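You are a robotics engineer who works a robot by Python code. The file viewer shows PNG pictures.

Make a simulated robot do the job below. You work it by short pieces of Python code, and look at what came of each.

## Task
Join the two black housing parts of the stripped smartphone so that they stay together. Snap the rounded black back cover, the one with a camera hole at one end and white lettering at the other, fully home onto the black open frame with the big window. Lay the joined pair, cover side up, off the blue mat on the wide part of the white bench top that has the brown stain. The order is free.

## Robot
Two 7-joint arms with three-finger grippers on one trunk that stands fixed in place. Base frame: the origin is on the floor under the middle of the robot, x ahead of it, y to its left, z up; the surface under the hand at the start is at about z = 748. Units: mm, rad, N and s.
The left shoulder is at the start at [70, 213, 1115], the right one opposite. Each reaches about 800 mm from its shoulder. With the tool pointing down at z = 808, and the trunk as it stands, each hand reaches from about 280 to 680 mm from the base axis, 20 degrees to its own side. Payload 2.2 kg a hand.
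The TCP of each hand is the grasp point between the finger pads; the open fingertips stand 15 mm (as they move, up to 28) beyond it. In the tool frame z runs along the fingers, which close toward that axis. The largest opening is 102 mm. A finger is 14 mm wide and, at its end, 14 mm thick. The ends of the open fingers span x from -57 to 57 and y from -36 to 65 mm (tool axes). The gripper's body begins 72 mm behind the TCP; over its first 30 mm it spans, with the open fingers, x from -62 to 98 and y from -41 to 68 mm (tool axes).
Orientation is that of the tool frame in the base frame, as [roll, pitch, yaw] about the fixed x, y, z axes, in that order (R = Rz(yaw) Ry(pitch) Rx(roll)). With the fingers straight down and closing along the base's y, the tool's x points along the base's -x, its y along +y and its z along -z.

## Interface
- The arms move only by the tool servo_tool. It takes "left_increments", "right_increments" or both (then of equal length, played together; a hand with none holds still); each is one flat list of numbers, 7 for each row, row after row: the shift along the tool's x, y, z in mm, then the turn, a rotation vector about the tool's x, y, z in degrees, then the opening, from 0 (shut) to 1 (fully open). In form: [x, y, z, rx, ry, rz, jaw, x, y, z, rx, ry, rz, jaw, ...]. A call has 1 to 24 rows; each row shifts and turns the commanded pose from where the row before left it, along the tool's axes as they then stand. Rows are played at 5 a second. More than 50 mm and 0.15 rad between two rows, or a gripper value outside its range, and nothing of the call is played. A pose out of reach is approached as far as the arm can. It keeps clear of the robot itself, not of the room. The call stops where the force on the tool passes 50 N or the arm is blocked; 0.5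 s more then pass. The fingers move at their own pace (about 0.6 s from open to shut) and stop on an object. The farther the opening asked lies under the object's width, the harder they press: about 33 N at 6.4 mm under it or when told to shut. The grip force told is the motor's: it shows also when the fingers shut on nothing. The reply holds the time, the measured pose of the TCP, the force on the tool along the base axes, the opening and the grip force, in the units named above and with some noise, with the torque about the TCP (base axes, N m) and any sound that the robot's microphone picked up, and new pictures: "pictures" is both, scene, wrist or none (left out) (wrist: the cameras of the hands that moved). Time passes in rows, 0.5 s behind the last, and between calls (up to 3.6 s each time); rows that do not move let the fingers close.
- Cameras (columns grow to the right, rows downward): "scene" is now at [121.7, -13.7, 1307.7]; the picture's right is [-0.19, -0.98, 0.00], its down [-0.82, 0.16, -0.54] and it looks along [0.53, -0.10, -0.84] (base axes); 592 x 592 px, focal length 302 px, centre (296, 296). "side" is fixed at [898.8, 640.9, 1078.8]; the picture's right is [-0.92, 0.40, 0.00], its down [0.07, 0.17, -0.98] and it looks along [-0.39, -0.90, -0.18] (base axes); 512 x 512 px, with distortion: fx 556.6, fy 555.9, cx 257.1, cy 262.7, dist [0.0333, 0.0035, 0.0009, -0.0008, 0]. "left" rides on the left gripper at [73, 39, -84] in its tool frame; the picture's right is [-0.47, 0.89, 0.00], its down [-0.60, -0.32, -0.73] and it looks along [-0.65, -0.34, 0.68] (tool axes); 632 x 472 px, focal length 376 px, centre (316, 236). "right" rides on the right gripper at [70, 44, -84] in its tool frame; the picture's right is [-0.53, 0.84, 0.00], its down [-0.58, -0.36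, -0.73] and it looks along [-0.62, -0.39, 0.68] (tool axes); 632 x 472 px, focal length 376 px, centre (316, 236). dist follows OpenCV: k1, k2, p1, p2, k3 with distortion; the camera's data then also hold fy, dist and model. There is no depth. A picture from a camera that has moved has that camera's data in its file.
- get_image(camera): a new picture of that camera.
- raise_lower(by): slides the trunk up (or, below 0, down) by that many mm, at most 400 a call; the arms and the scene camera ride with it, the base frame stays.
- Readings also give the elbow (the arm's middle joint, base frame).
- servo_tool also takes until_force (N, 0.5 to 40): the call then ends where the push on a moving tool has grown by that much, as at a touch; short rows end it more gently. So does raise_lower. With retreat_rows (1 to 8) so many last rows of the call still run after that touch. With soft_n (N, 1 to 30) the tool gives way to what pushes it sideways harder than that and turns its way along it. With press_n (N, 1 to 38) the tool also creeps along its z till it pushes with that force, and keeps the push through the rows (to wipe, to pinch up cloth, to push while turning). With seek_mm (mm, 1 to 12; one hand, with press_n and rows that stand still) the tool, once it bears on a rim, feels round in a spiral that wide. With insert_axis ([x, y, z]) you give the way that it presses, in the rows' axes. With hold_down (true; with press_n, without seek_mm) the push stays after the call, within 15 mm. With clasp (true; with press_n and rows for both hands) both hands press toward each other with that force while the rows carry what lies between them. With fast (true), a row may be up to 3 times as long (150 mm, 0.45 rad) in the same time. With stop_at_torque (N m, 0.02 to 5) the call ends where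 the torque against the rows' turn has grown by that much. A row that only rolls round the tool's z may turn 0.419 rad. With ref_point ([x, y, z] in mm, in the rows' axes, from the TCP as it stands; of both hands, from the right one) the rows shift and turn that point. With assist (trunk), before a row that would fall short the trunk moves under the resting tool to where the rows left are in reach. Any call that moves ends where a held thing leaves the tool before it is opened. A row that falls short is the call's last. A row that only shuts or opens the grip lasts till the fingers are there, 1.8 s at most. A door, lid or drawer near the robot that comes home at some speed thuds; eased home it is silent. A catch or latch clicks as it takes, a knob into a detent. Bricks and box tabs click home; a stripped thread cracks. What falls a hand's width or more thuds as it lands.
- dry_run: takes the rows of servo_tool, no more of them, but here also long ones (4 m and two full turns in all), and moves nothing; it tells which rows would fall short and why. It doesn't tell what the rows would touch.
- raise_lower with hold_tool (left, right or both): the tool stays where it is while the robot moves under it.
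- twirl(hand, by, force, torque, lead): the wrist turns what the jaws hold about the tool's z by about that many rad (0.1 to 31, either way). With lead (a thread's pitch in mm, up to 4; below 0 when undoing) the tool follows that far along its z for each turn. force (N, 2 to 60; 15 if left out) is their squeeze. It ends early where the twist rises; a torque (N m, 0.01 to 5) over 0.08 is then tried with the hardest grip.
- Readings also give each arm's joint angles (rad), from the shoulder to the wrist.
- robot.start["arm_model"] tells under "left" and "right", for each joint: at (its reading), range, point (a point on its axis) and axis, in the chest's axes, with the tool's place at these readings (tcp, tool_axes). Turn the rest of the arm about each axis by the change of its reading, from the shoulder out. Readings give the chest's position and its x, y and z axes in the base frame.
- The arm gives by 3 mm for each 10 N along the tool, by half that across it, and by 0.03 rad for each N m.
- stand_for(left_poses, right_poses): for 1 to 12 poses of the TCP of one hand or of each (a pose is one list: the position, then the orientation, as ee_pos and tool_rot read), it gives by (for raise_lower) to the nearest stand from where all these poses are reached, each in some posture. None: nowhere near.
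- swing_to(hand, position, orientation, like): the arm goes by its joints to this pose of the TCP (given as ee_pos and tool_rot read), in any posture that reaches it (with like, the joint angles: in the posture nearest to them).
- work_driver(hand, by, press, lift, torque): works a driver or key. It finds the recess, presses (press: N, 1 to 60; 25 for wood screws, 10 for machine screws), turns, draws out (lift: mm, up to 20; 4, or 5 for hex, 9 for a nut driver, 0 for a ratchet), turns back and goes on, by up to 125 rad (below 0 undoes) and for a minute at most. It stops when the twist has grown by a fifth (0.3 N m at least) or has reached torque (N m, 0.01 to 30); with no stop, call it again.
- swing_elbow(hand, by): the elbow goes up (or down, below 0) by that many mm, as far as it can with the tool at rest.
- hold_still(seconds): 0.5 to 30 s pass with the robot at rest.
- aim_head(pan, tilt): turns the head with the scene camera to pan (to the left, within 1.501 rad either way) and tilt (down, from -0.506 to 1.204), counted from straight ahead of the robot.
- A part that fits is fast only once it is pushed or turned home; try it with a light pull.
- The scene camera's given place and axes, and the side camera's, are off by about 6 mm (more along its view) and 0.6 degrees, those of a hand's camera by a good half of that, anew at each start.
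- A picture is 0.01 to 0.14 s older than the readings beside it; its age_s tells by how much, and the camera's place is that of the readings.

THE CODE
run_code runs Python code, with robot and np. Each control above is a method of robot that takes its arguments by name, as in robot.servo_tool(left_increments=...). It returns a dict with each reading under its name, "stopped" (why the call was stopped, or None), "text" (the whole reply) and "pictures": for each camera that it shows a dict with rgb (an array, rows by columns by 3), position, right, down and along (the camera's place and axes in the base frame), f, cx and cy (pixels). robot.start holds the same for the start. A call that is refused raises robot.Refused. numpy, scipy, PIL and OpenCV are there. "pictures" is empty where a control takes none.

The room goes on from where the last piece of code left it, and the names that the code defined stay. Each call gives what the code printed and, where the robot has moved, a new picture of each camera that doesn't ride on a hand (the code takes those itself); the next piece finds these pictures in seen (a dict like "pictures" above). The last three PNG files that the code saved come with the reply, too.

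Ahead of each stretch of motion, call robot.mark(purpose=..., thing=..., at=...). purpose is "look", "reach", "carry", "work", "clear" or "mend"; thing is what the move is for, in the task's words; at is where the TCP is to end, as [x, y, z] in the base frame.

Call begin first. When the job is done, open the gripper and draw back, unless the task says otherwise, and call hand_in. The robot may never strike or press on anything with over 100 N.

Request:
begin()

```text
The code runs in /workdir/runs/start0.
time: 0.0
left_ee_pos: [545.0, 174.6, 1023.5]
left_tool_rot: [3.141, 0.001, 3.141]
left_ft_force: [-0.3, -1.2, 0.1]
left_moment: [0.01, 0.0, 0.02]
left_finger_gap: 100.2
left_grip_force: 0.1
left_joint angles: [1.745, 0.553, -1.44, 1.332, -1.477, 1.82, -2.342]
left_elbow: [338.5, 348.9, 1163.5]
right_ee_pos: [484.8, -303.3, 1032.3]
right_tool_rot: [3.141, 0.0, 3.142]
right_ft_force: [0.5, -0.2, 0.5]
right_moment: [0.01, 0.02, -0.01]
right_finger_gap: 99.6
right_grip_force: 0.0
right_joint angles: [1.571, 0.93, -1.131, 1.606, -1.553, 2.011, -2.461]
right_elbow: [272.6, -439.2, 1124.9]
trunk travel left (down, up): [-652.0, 288.0]
chest position: [-0.7, -0.9, 1113.5]
chest axes: [[1.0, -0.0002, 0.0], [0.0002, 1.0, 0.0], [0.0, 0.0, 1.0]]
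head pan, tilt: [-0.188, 0.997]
at 0 s; pictures: scene, side
```

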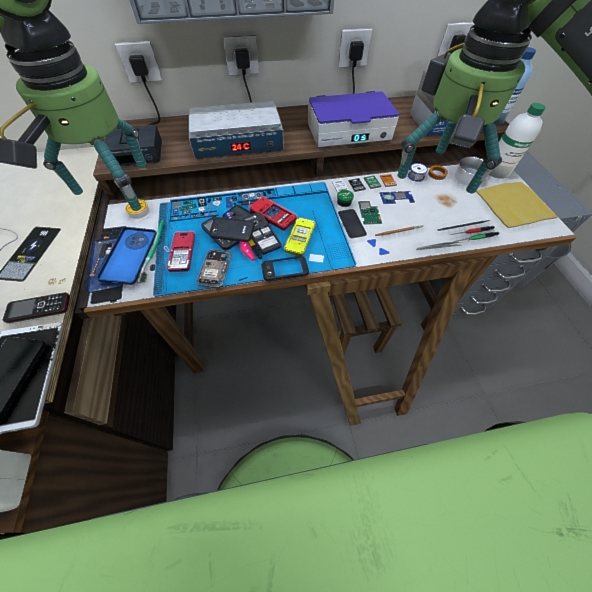

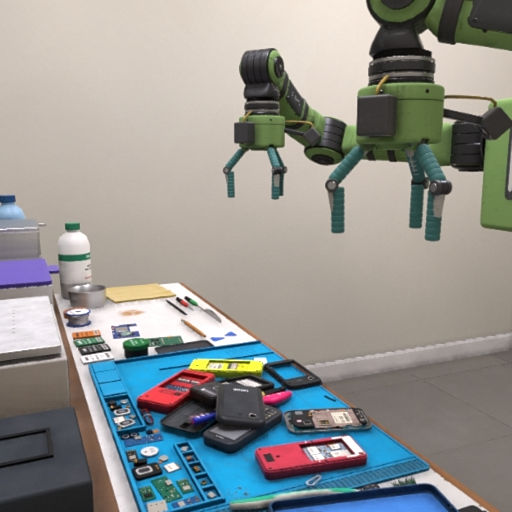

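```python
from PIL import Image
import cv2, json
print(robot.start.keys())
print(robot.start['arm_model'])
P={}
for c in ['scene','side','left','right']:
    r=robot.get_image(camera=c)
    P[c]=r['pictures'][c]
    print(c,{k:v for k,v in P[c].items() if k!='rgb'})
    Image.fromarray(P[c]['rgb']).save(f'{c}0.png')
def crop(p,box,s,name):
    im=Image.fromarray(p['rgb']).crop(box)
    im=im.resize((im.width*s,im.height*s),Image.LANCZOS); im.save(name)
crop(P['scene'],(150,170,370,310),5,'a.png')
crop(P['left'],(0,0,632,472),2,'b.png')
crop(P['right'],(0,0,632,472),2,'c.png')
```

```text
dict_keys(['stopped', 'text', 'time', 'left_ee_pos', 'left_tool_rot', 'left_ft_force', 'left_moment', 'left_finger_gap', 'left_grip_force', 'left_joint angles', 'left_elbow', 'right_ee_pos', 'right_tool_rot', 'right_ft_force', 'right_moment', 'right_finger_gap', 'right_grip_force', 'right_joint angles', 'right_elbow', 'trunk travel left (down, up)', 'chest position', 'chest axes', 'head pan, tilt', 'pictures', 'arm_model'])
{'left': {'at': [1.74446, 0.55397, -1.4399, 1.33134, -1.4769, 1.82038, -2.34293], 'range': [[-1.15192, 2.96706], [-0.40143, 2.56563], [-2.56563, 2.56563], [0.03491, 2.51327], [-2.86234, 2.86234], [-2.00713, 2.00713], [-3.00197, 3.00197]], 'point': [[70.0, 146.2, 0.0], [70.0, 213.3, 0.0], [145.8, 260.9, 13.3], [336.8, 347.7, 50.6], [417.0, 306.3, 75.2], [544.9, 174.8, 122.1], [545.0, 174.8, 67.1]], 'axis': [[0.0, -1.0, 0.0], [-0.1728, 0.0, 0.985], [-0.8376, -0.5261, -0.1469], [0.2389, -0.111, -0.9647], [-0.6758, 0.6943, -0.2473], [0.7166, 0.6975, 0.0], [-0.0002, 0.0001, 1.0]], 'slides': [False, False, False, False, False, False, False], 'tcp': [545.0, 174.8, -91.4], 'tool_axes': [[-1.0, 0.0003, -0.0002], [0.0003, 1.0, -0.0001], [0.0002, -0.0001, -1.0]]}, 'right': {'at':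 [1.5708, 0.93009, -1.13097, 1.6064, -1.55422, 2.00992, -2.46126], 'range': [[-1.15192, 2.96706], [-0.40143, 2.56563], [-2.56563, 2.56563], [0.03491, 2.51327], [-2.86234, 2.86234], [-2.00713, 2.00713], [-3.00197, 3.00197]], 'point': [[70.0, -146.2, 0.0], [70.0, -213.3, 0.0], [124.1, -285.8, 0.0], [271.1, -439.5, 12.2], [351.7, -411.3, 50.5], [485.0, -303.6, 131.1], [485.0, -303.6, 76.1]], 'axis': [[0.0, -1.0, 0.0], [-0.0001, 0.0, -1.0], [0.5978, -0.8017, 0.0], [-0.3412, -0.2545, 0.9049], [0.7037, 0.569, 0.4254], [-0.6287, 0.7776, -0.0001], [0.0002, 0.0001, -1.0]], 'slides': [False, False, False, False, False, False, False], 'tcp': [485.0, -303.6, -82.4], 'tool_axes': [[-1.0, 0.0004, -0.0002], [0.0004, 1.0, 0.0001], [0.0002, 0.0001, -1.0]]}}
scene {'position': array([ 121.7,  -13.7, 1307.7]), 'right': array([-0.1875, -0.9823,  0.    ]), 'down': array([-0.8249,  0.1575, -0.543 ]), 'along': array([ 0.5333, -0.1018, -0.8398]), 'f': 302.2, 'cx': 296.0, 'cy': 296.0, 'age_s': 0.042}
side {'position': array([ 898.8,  640.9, 1078.8]), 'right': array([-0.9176,  0.3975,  0.    ]), 'down': array([ 0.0729,  0.1683, -0.983 ]), 'along': array([-0.3908, -0.902 , -0.1834]), 'f': 556.6, 'cx': 257.1, 'cy': 262.7, 'fy': 555.9, 'dist': array([ 0.0333,  0.0035,  0.0009, -0.0008,  0.    ]), 'model': 'radial', 'age_s': 0.046}
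left {'position': array([ 471.5,  213.4, 1108.1]), 'right': array([4.650e-01, 8.853e-01, 6.000e-04]), 'down': array([ 0.6033, -0.3174,  0.7316]), 'along': array([ 0.6479, -0.3398, -0.6817]), 'f': 376.4, 'cx': 316.0, 'cy': 236.0, 'age_s': 0.028}
right {'position': array([ 415.1, -258.6, 1117. ]), 'right': array([ 0.5347,  0.845 , -0.0011]), 'down': array([ 0.5767, -0.364 ,  0.7315]), 'along': array([ 0.6177, -0.3917, -0.6819]), 'f': 376.4, 'cx': 316.0, 'cy': 236.0, 'age_s': 0.026}
at 0 s; pictures: a.png, b.png, c.png
```

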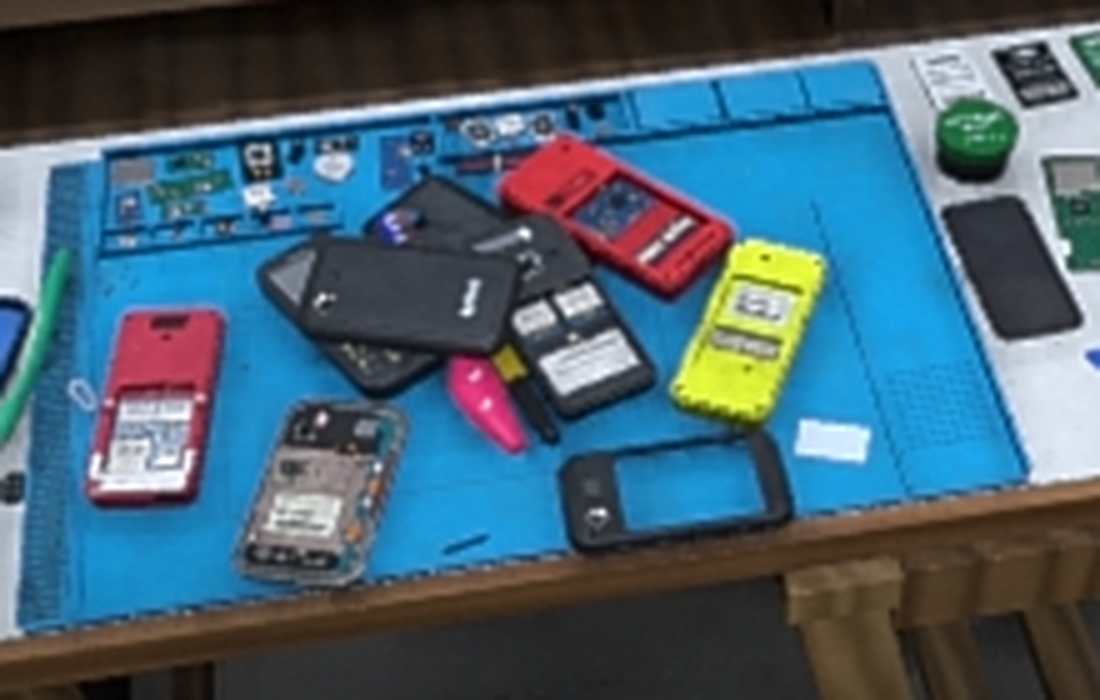

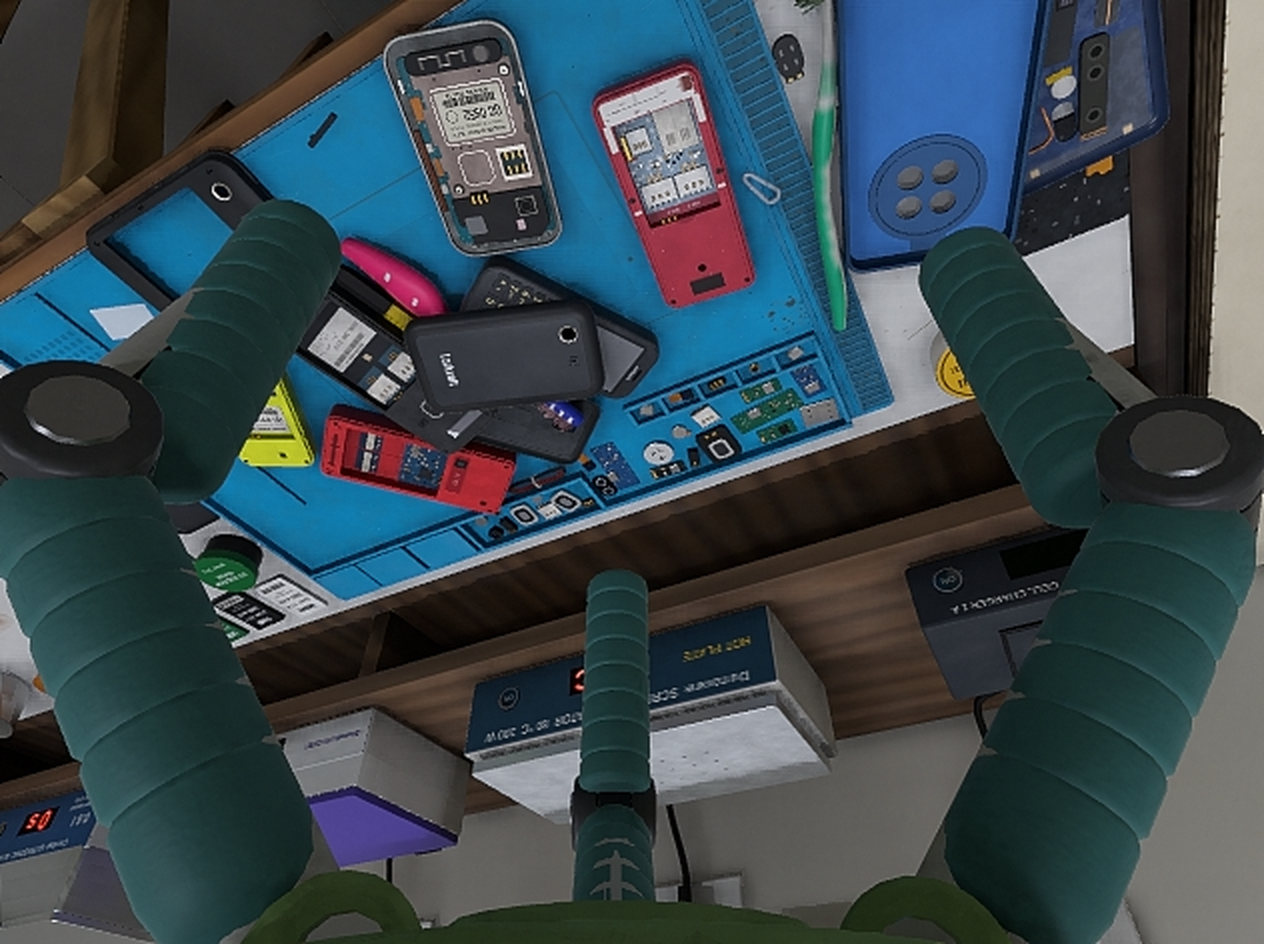

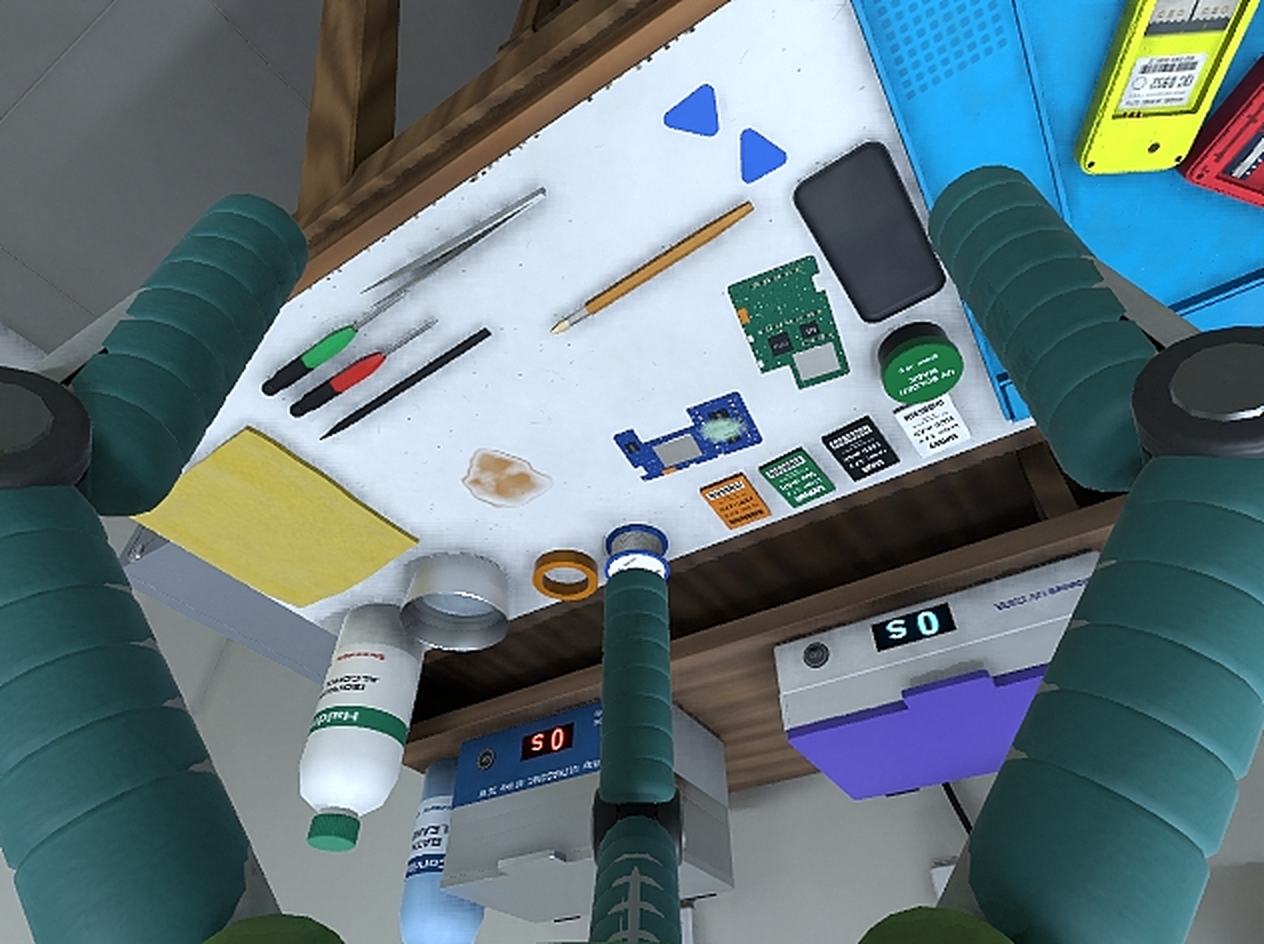

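```python
def avg(c,n=8):
    ims=[]
    for i in range(n):
        r=robot.get_image(camera=c); p=r['pictures'][c]; ims.append(p['rgb'].astype(float))
    p=dict(p); p['rgb']=np.clip(np.mean(ims,0),0,255).astype(np.uint8); return p
for c in P: P[c]=avg(c)
def crop(p,box,s,name,gamma=1.0):
    a=(255*(p['rgb']/255.)**gamma).astype(np.uint8)
    im=Image.fromarray(a).crop(box)
    im=im.resize((im.width*s,im.height*s),Image.BICUBIC); im.save(name)
crop(P['side'],(150,340,350,460),6,'a.png',0.7)
crop(P['left'],(180,110,350,250),7,'b.png',0.7)
crop(P['left'],(30,60,170,170),8,'c.png',0.7)
```

```text
at 0 s; pictures: a.png, b.png, c.png
```

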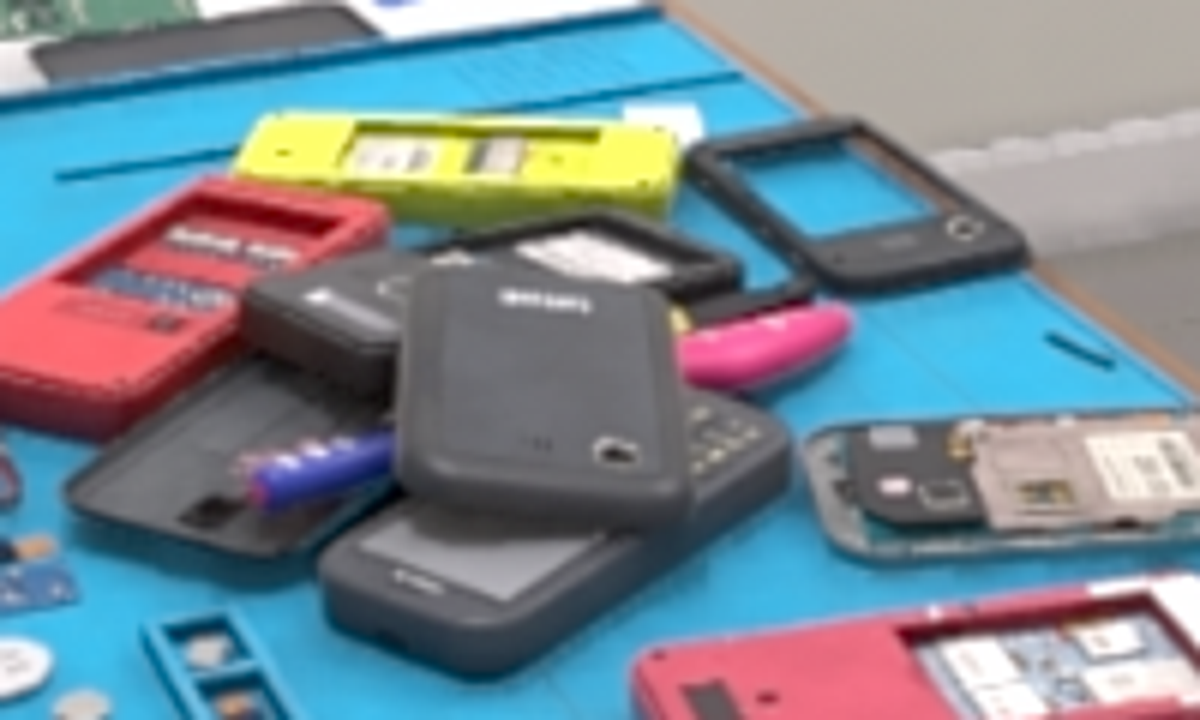

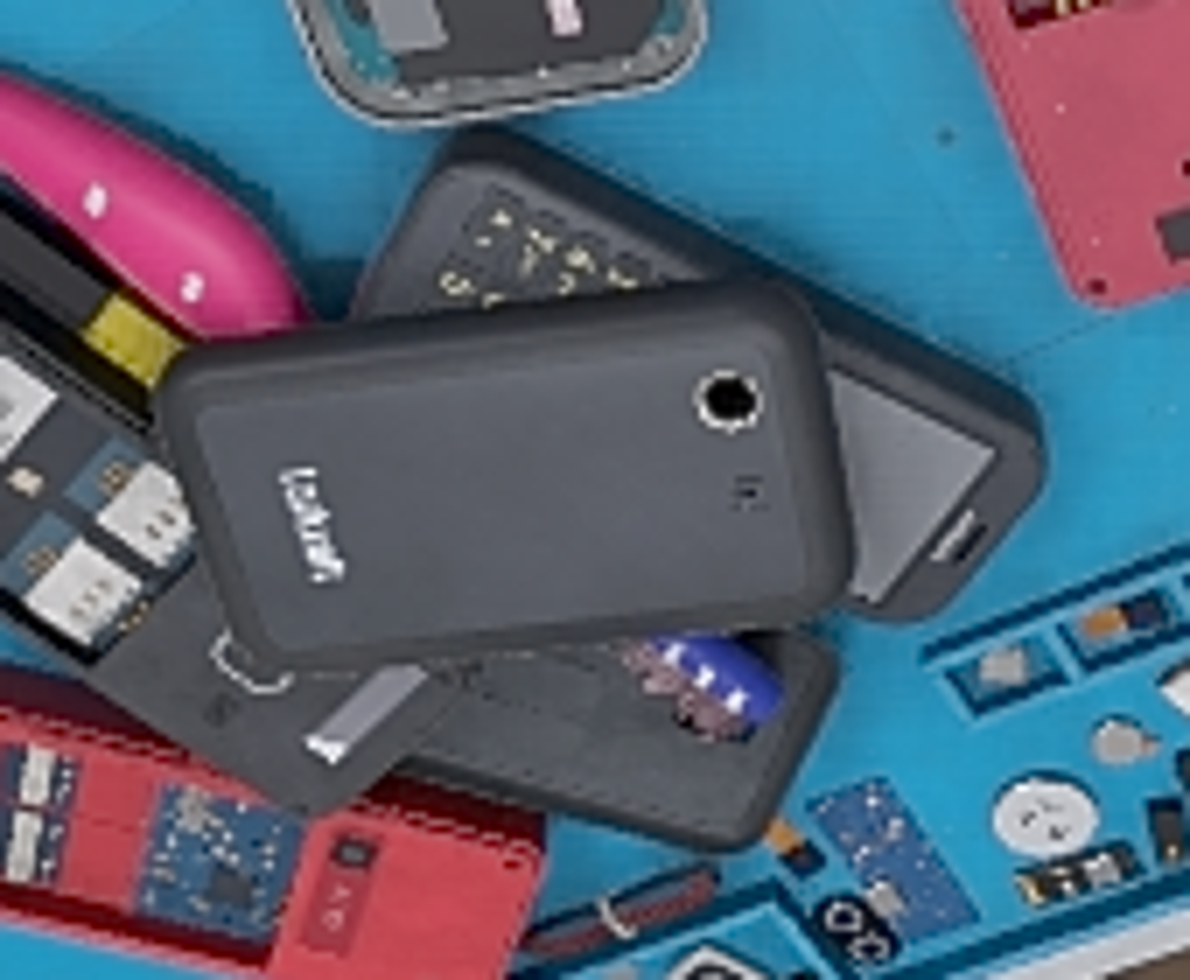

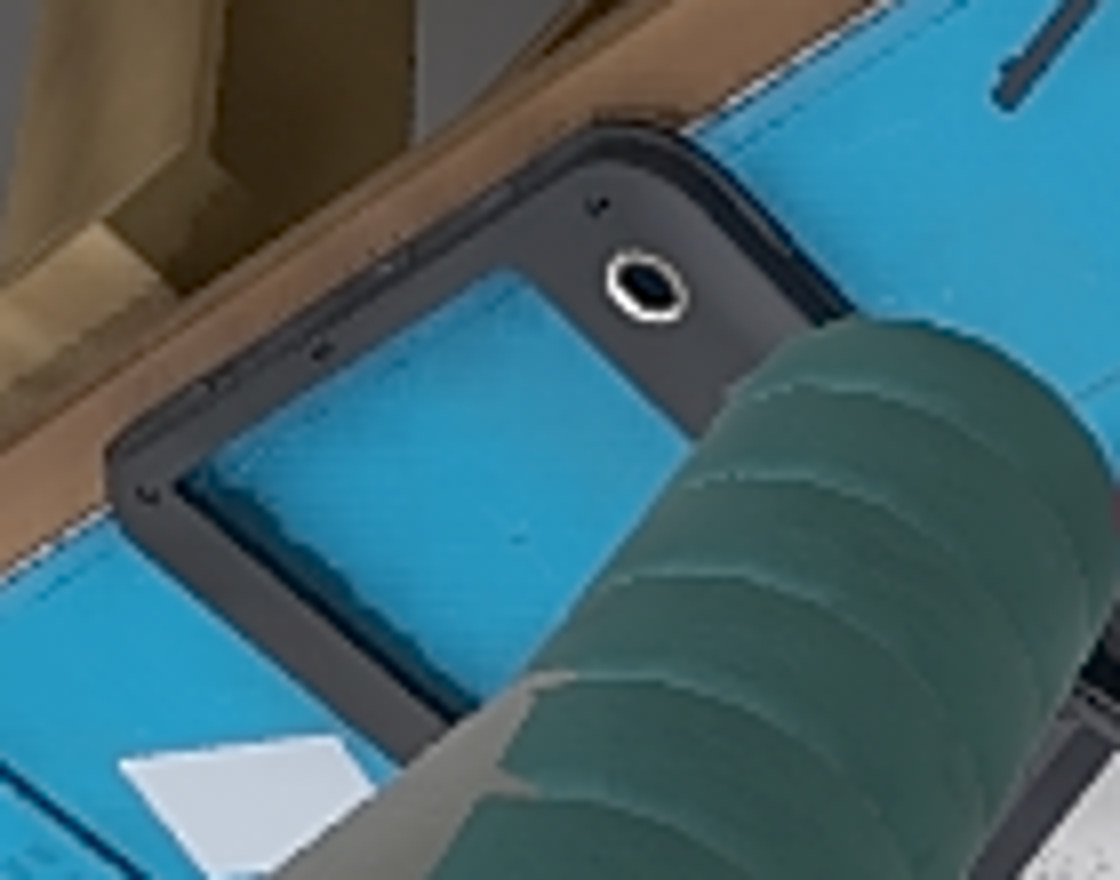

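```python
from scipy.spatial.transform import Rotation as Rot
from scipy.optimize import least_squares
np.set_printoptions(precision=2,suppress=True,linewidth=160)
def Rc(p):
    M=np.array([p['right'],p['down'],p['along']]); u,s,vt=np.linalg.svd(M); return u@vt
def proj(p,X):
    X=np.asarray(X,float); c=(X-p['position'])@Rc(p).T
    x=c[...,0]/c[...,2]; y=c[...,1]/c[...,2]
    if 'dist' in p:
        k1,k2,p1,p2,k3=p['dist']; r2=x*x+y*y; k=1+k1*r2+k2*r2*r2
        x,y=x*k+2*p1*x*y+p2*(r2+2*x*x), y*k+p1*(r2+2*y*y)+2*p2*x*y
    return np.stack([p['f']*x+p['cx'],p.get('fy',p['f'])*y+p['cy']],-1)
def ray(p,uv):
    x=(uv[0]-p['cx'])/p['f']; y=(uv[1]-p['cy'])/p.get('fy',p['f'])
    if 'dist' in p:
        x,y=cv2.undistortPoints(np.array([[[x,y]]]),np.eye(3),np.array(p['dist']))[0,0]
    d=Rc(p).T@np.array([x,y,1.]); return d/np.linalg.norm(d)
def onz(p,uv,z):
    d=ray(p,uv); return p['position']+d*(z-p['position'][2])/d[2]
def tri(obs):
    A=np.zeros((3,3)); b=np.zeros(3)
    for p,uv in obs:
        d=ray(p,uv); M=np.eye(3)-np.outer(d,d); A+=M; b+=M@p['position']
    X=np.linalg.solve(A,b); return X,[proj(p,X)-uv for p,uv in obs]
def top(p,z,xr,yr,s,gamma=0.7,grid=20):
    xs=xr[1]-(np.arange(int((xr[1]-xr[0])*s))+.5)/s; ys=yr[1]-(np.arange(int((yr[1]-yr[0])*s))+.5)/s
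    X,Y=np.meshgrid(xs,ys,indexing='ij'); uv=proj(p,np.stack([X,Y,np.full_like(X,z)],-1)).astype(np.float32)-0.5
    a=cv2.remap((255*(p['rgb']/255.)**gamma).astype(np.uint8),uv[...,0],uv[...,1],cv2.INTER_CUBIC)
    if grid:
        for x in range(int(np.ceil(xr[0]/grid))*grid,int(xr[1]),grid):
            r=int((xr[1]-x)*s); cv2.putText(a,str(x),(0,r),0,0.4,(255,255,0),1)
            for y in range(int(np.ceil(yr[0]/grid))*grid,int(yr[1]),grid):
                c=int((yr[1]-y)*s); cv2.drawMarker(a,(c,r),(255,128,0),cv2.MARKER_CROSS,5)
        for y in range(int(np.ceil(yr[0]/grid))*grid,int(yr[1]),grid):
            cv2.putText(a,str(y),(int((yr[1]-y)*s),12),0,0.4,(255,255,0),1)
    return a
def save(a,n): Image.fromarray(a).save(n)
def c2(box,s,u,v): return np.array([box[0]+u/s,box[1]+v/s])
S=lambda u,v:(P['scene'],c2((150,170),5,u,v))
D=lambda u,v:(P['side'],c2((150,340),6,u,v))
L1=lambda u,v:(P['left'],c2((180,110),7,u,v))
L2=lambda u,v:(P['left'],c2((30,60),8,u,v))
print('cover hole',tri([S(325,300),D(615,450),L1(729,400)]))
print('cover text',tri([S(469,299),D(545,300),L1(310,525)]))
print('frame hole',tri([S(598,517),D(962,228),L2(646,287)]))
print('paper',tri([S(868,426),D(627,107),L2(121,762)]))
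save(top(P['scene'],750,(400,720),(-560,200),1.8,grid=40),'a.png')
save(top(P['left'],775,(480,680),(-60,160),5),'b.png')
save(top(P['right'],748,(400,720),(-560,-100),2.8,gamma=1),'c.png')
```

```text
cover hole (array([665.22,  77.66, 788.95]), [array([0.13, 1.74]), array([-3.62, -4.36]), array([ 2.57, -2.26])])
cover text (array([652.74,  10.29, 791.04]), [array([0.13, 1.18]), array([-3.11, -4.02]), array([ 2.2 , -3.37])])
frame hole (array([529.25, -31.09, 770.92]), [array([-0.36,  1.18]), array([-3.53, -3.06]), array([ 1.33, -4.09])])
paper (array([ 555.64, -162.05,  762.26]), [array([0.  , 4.27]), array([-0.03, -3.4 ]), array([6.52, 5.9 ])])
at 0 s; pictures: a.png, b.png, c.png
```

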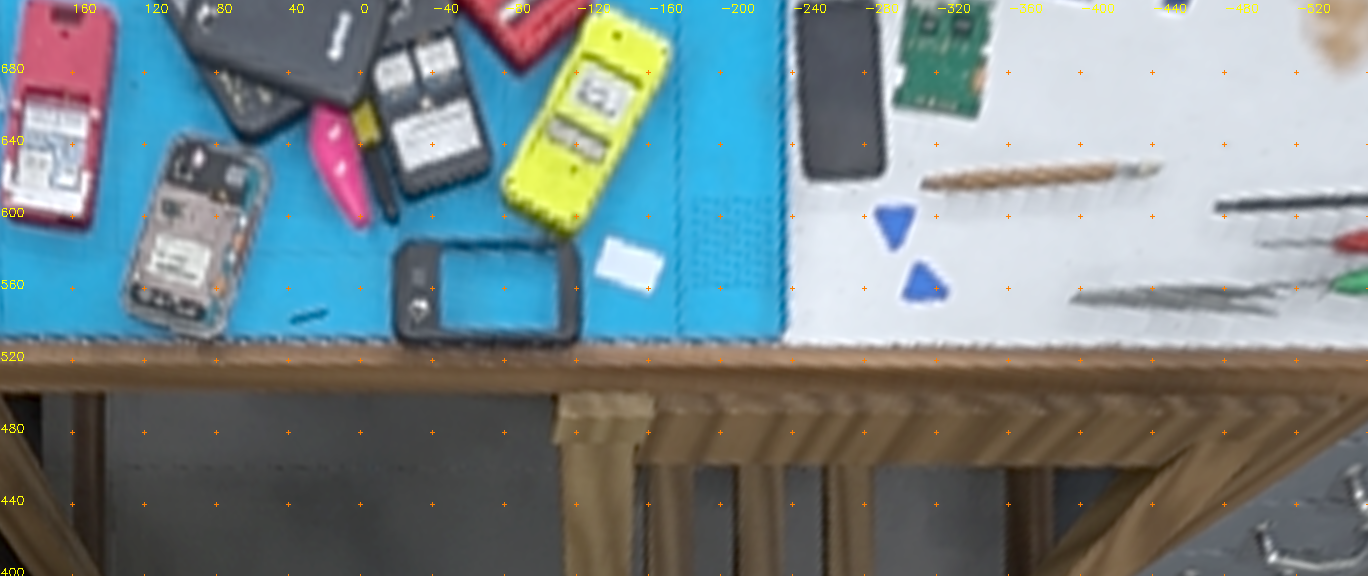

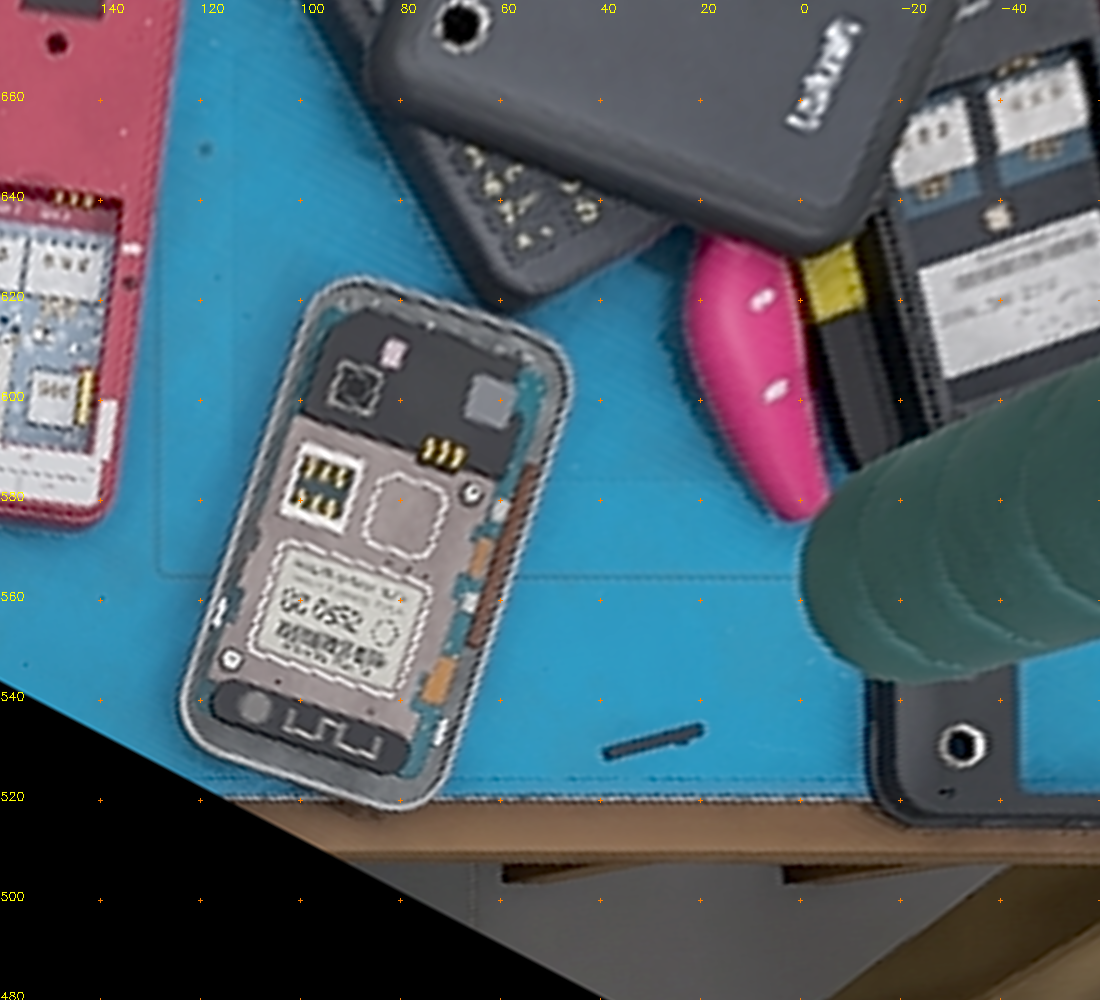

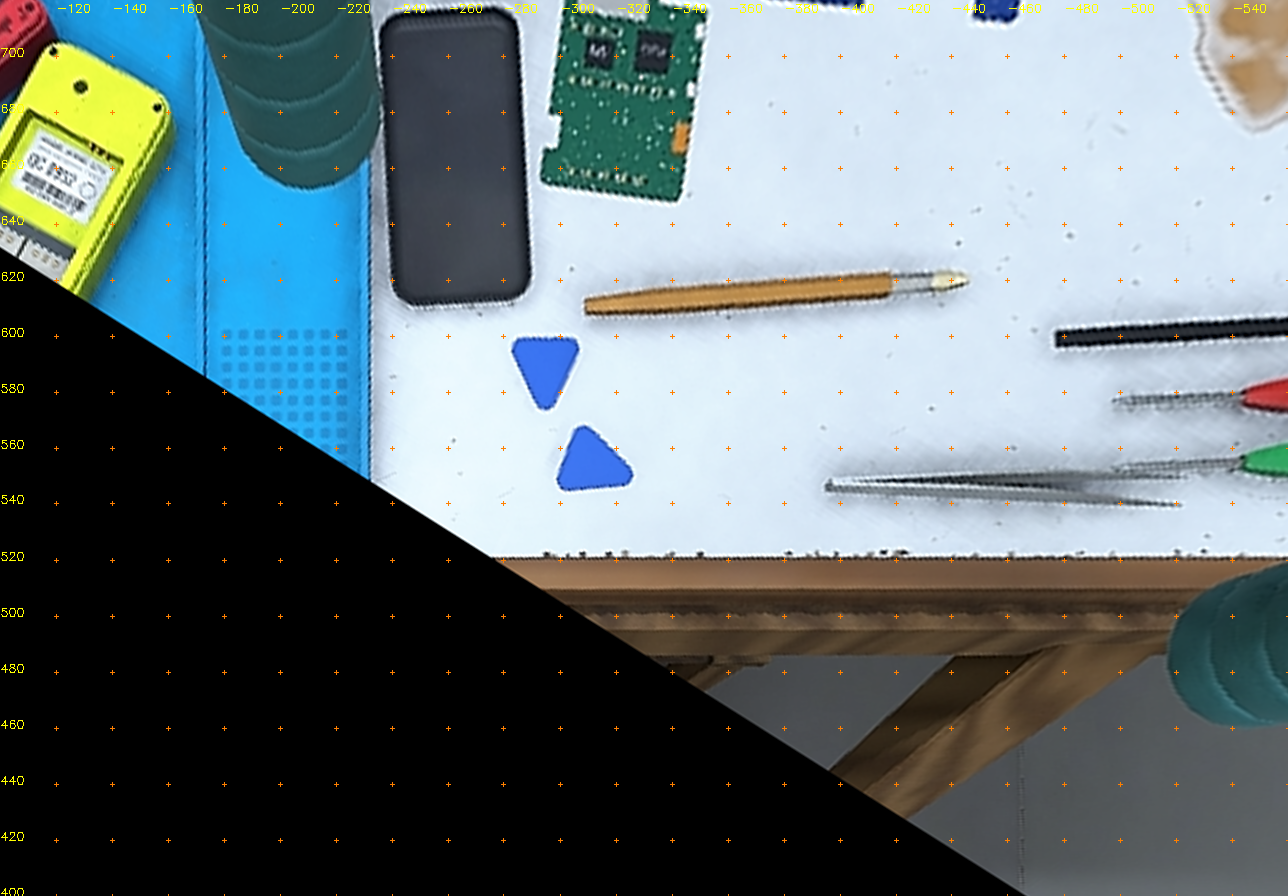

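```python
xr=(490,850); yr=(-620,260)
A=[top(P[c],749,xr,yr,1.8,gamma=0.85,grid=40) for c in ['scene','side','left','right']]
save(np.vstack(A[:2]),'a.png'); save(np.vstack(A[2:]),'b.png')
crop(P['side'],(40,270,460,512),4,'c.png',0.9)
```

```text
at 0 s; pictures: a.png, b.png, c.png
```

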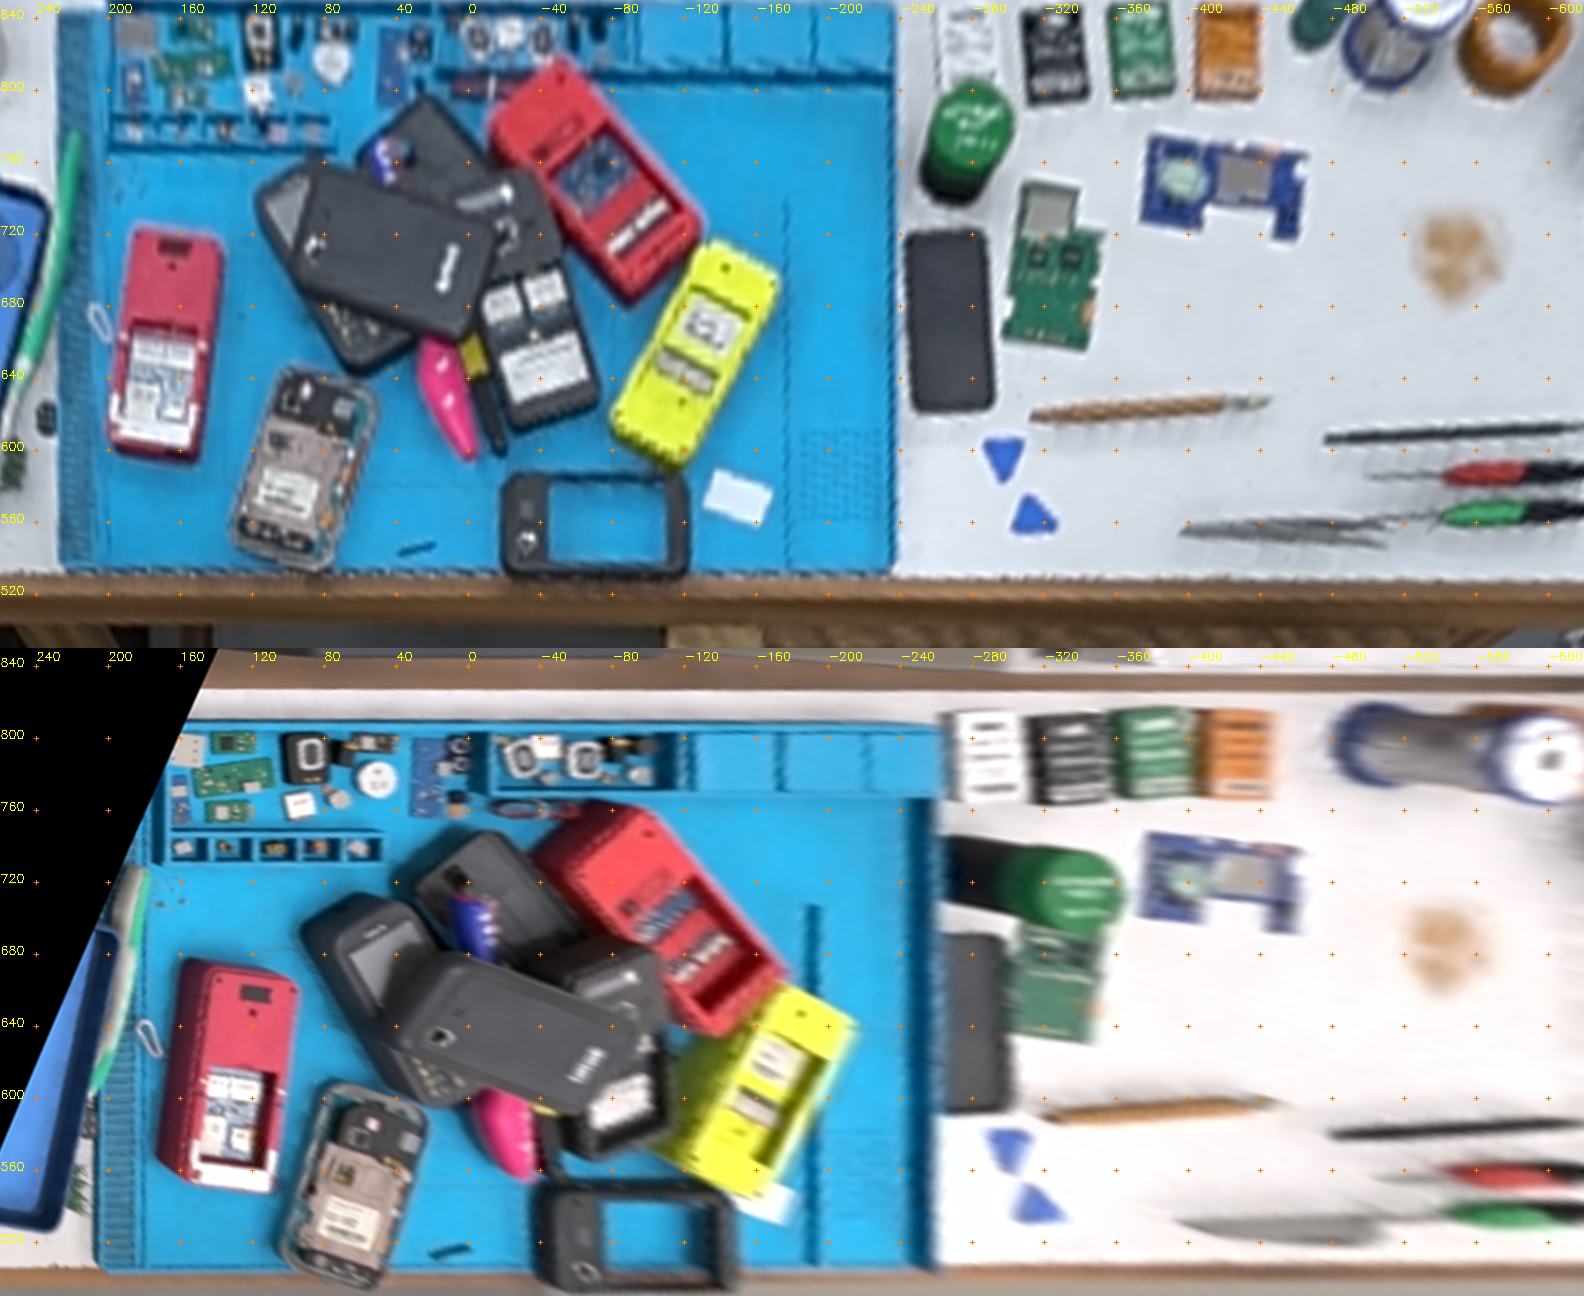

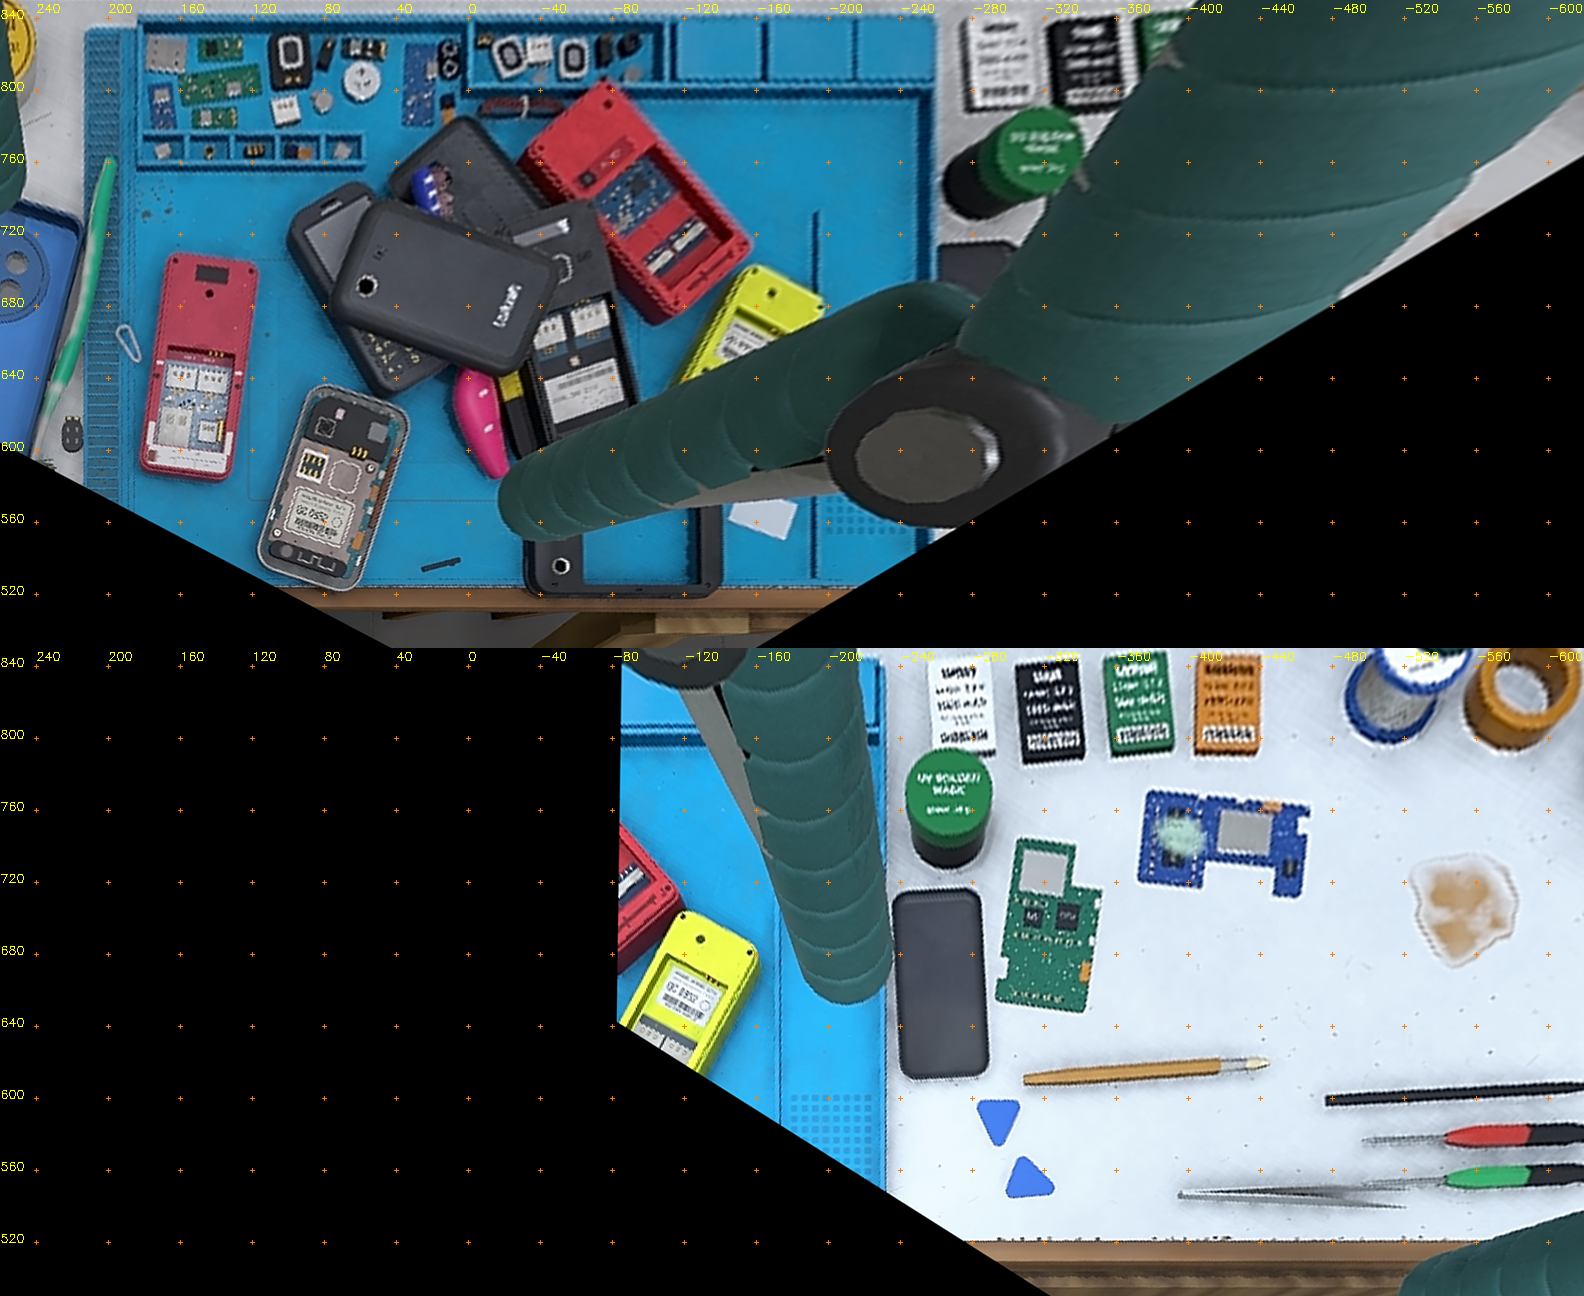

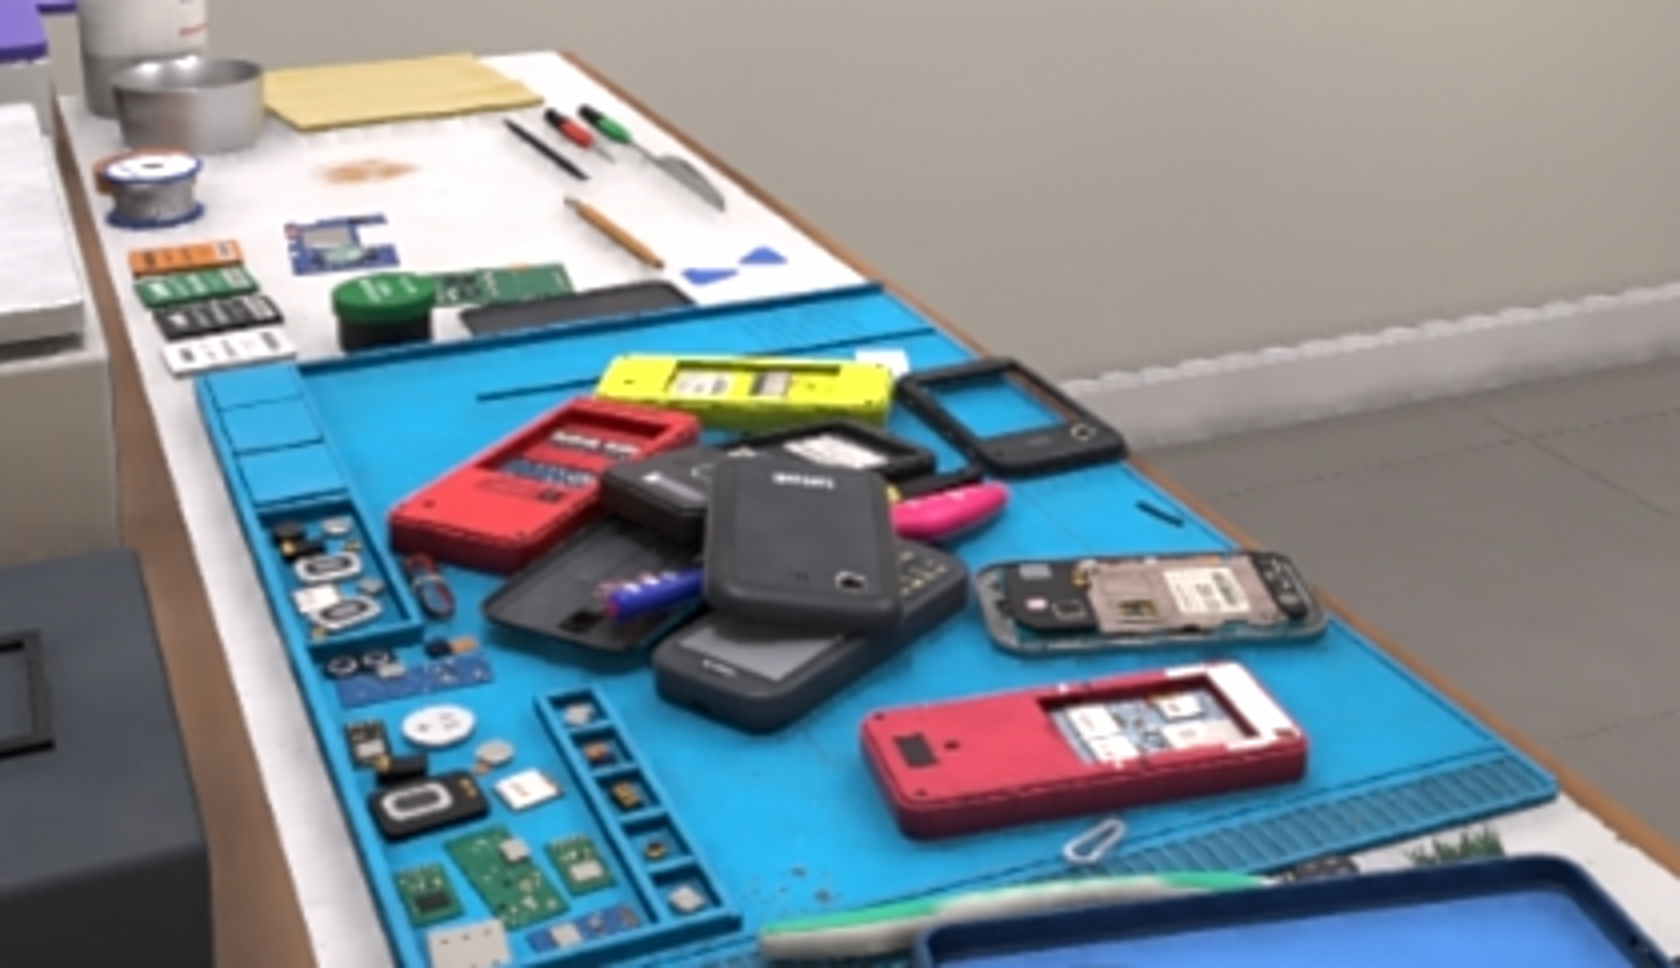

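```python
def T(c,u,v):
    if c in('side','right'): v-=648
    return proj(P[c],[850-v/1.8,260-u/1.8,749])
pts={
'paper':dict(scene=(761,525),left=(786,540),side=(782,1225)),
'stick':dict(scene=(417,549),side=(450,1252),left=(441,564)),
'clip':dict(scene=(100,322),side=(150,1038),left=(129,343)),
'redhole':dict(scene=(174,266),side=(252,1013),left=(209,294)),
'disc':dict(scene=(331,60),side=(375,778),left=(361,81)),
'yhole':dict(scene=(726,268),side=(801,1014),left=(771,293),right=(700,939)),
'red2':dict(side=(650,819),left=(607,104)),
'jar':dict(scene=(970,123),side=(1064,892),left=(1039,150),right=(948,792)),
'pick1':dict(scene=(1004,456),side=(1010,1148),right=(998,1118)),
'pick2':dict(scene=(1032,518),side=(1036,1206),right=(1028,1180)),
'brush':dict(scene=(1032,415),side=(1044,1118),right=(1024,1080)),
'spud':dict(scene=(1326,440),side=(1331,1134),right=(1326,1100)),
'shield':dict(scene=(1246,179),side=(1250,873),right=(1244,831)),
'shield2':dict(scene=(1047,211),right=(1043,872)),
'bo':dict(scene=(1227,50),side=(1238,754),right=(1228,703)),
'bg':dict(scene=(1142,50),side=(1152,752),right=(1138,702)),
'bk':dict(scene=(1055,56),side=(1070,758),right=(1050,710),left=(1087,65)),
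'bw':dict(side=(989,755),left=(1000,63),right=(960,703)),
'fhole':dict(scene=(528,545),side=(588,1273),left=(561,566)),
'chole':dict(scene=(316,247),side=(442,1038),left=(367,286)),
'ctext':dict(scene=(449,268),side=(587,1066),left=(508,306)),
'pink':dict(scene=(306,388),side=(372,1124),left=(340,413)),
}
obs={k:{c:T(c,*uv) for c,uv in d.items()} for k,d in pts.items()}
cams=['scene','side','left','right']
def adj(p,d):
    q=dict(p); R=Rot.from_rotvec(np.radians(d[3:])).as_matrix()
    q['position']=p['position']+d[:3]
    for k in('right','down','along'): q[k]=R@p[k]
    return q
names=list(obs)
X0=np.array([tri([(P[c],uv) for c,uv in obs[k].items()])[0] for k in names])
sig={'scene':(4,.4),'side':(4,.4),'left':(2,.22),'right':(2,.22)}
def res(v):
    Q={c:adj(P[c],v[6*i:6*i+6]) for i,c in enumerate(cams)}; X=v[24:].reshape(-1,3); r=[]
    for k,x in zip(names,X):
        for c,uv in obs[k].items(): r+=list((proj(Q[c],x)-uv)/0.5)
    for i,c in enumerate(cams): r+=list(v[6*i:6*i+3]/sig[c][0])+list(v[6*i+3:6*i+6]/sig[c][1])
    return np.array(r)
o=least_squares(res,np.r_[np.zeros(24),X0.ravel()],loss='soft_l1')
print(o.x[:24].reshape(4,6), np.sqrt(np.mean(o.fun[:-24]**2))*.5)
XB=dict(zip(names,o.x[24:].reshape(-1,3)))
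for k in names: print(k,XB[k])
Q={c:adj(P[c],o.x[6*i:6*i+6]) for i,c in enumerate(cams)}
AM=robot.start['arm_model']
def fk(h,q,all=False):
    m=AM[h]; R=np.eye(3); t=np.zeros(3); pp=[]
    for i in range(7):
        a=np.array(m['axis'][i]); a/=np.linalg.norm(a); p=np.array(m['point'][i])
        pp.append(R@p+t)
        Ri=Rot.from_rotvec(a*(q[i]-m['at'][i])).as_matrix()
        t=t+R@(p-Ri@p); R=R@Ri
    out=(R@np.array(m['tcp'])+t, R@np.array(m['tool_axes']).T)
    return out+(np.array(pp),) if all else out
for e in [0.035,0.1,0.2,0.3,0.4,0.5,0.7,1.0]:
    q=list(AM['left']['at']); q[3]=e; pp=fk('left',q,True)[2]; print(e,np.linalg.norm(pp[5]-pp[1]))
```

```text
[[ 0.51  1.86 -4.13 -0.51  0.09 -0.14]
 [ 2.   -0.92  0.82 -0.56 -0.24  0.17]
 [-3.93  0.34  1.87  0.07 -0.03  0.02]
 [ 1.52 -0.55 -0.94  0.01  0.18 -0.07]] 0.2923806675765096
paper [ 543.48 -161.75  763.47]
stick [530.57  22.87 763.56]
clip [648.06 190.15 765.9 ]
redhole [668.4  149.3  775.08]
disc [786.96  67.21 766.22]
yhole [ 667.62 -139.89  776.36]
red2 [769.07 -58.28 776.14]
jar [ 735.12 -266.54  783.63]
pick1 [ 582.52 -293.79  761.91]
pick2 [ 549.8  -309.86  761.1 ]
brush [ 601.34 -307.27  764.44]
spud [ 590.97 -467.82  763.82]
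shield [ 733.55 -424.53  763.52]
shield2 [ 713.49 -317.77  762.11]
bo [ 799.44 -414.8   765.02]
bg [ 800.35 -367.71  764.65]
bk [ 796.9  -321.26  764.38]
bw [ 798.65 -273.7   765.56]
fhole [528.12 -35.99 771.04]
chole [664.99  72.92 787.53]
ctext [653.07   4.68 790.28]
pink [607.82  80.52 772.19]
0.035 580.9127035861197
0.1 582.1434167294432
0.2 582.837904571455
0.3 582.0779012648949
0.4 579.8653154585124
0.5 576.2057040428211
0.7 564.5857857251135
1.0 536.6497613150085
at 0 s; pictures: none, as the robot has not moved
```

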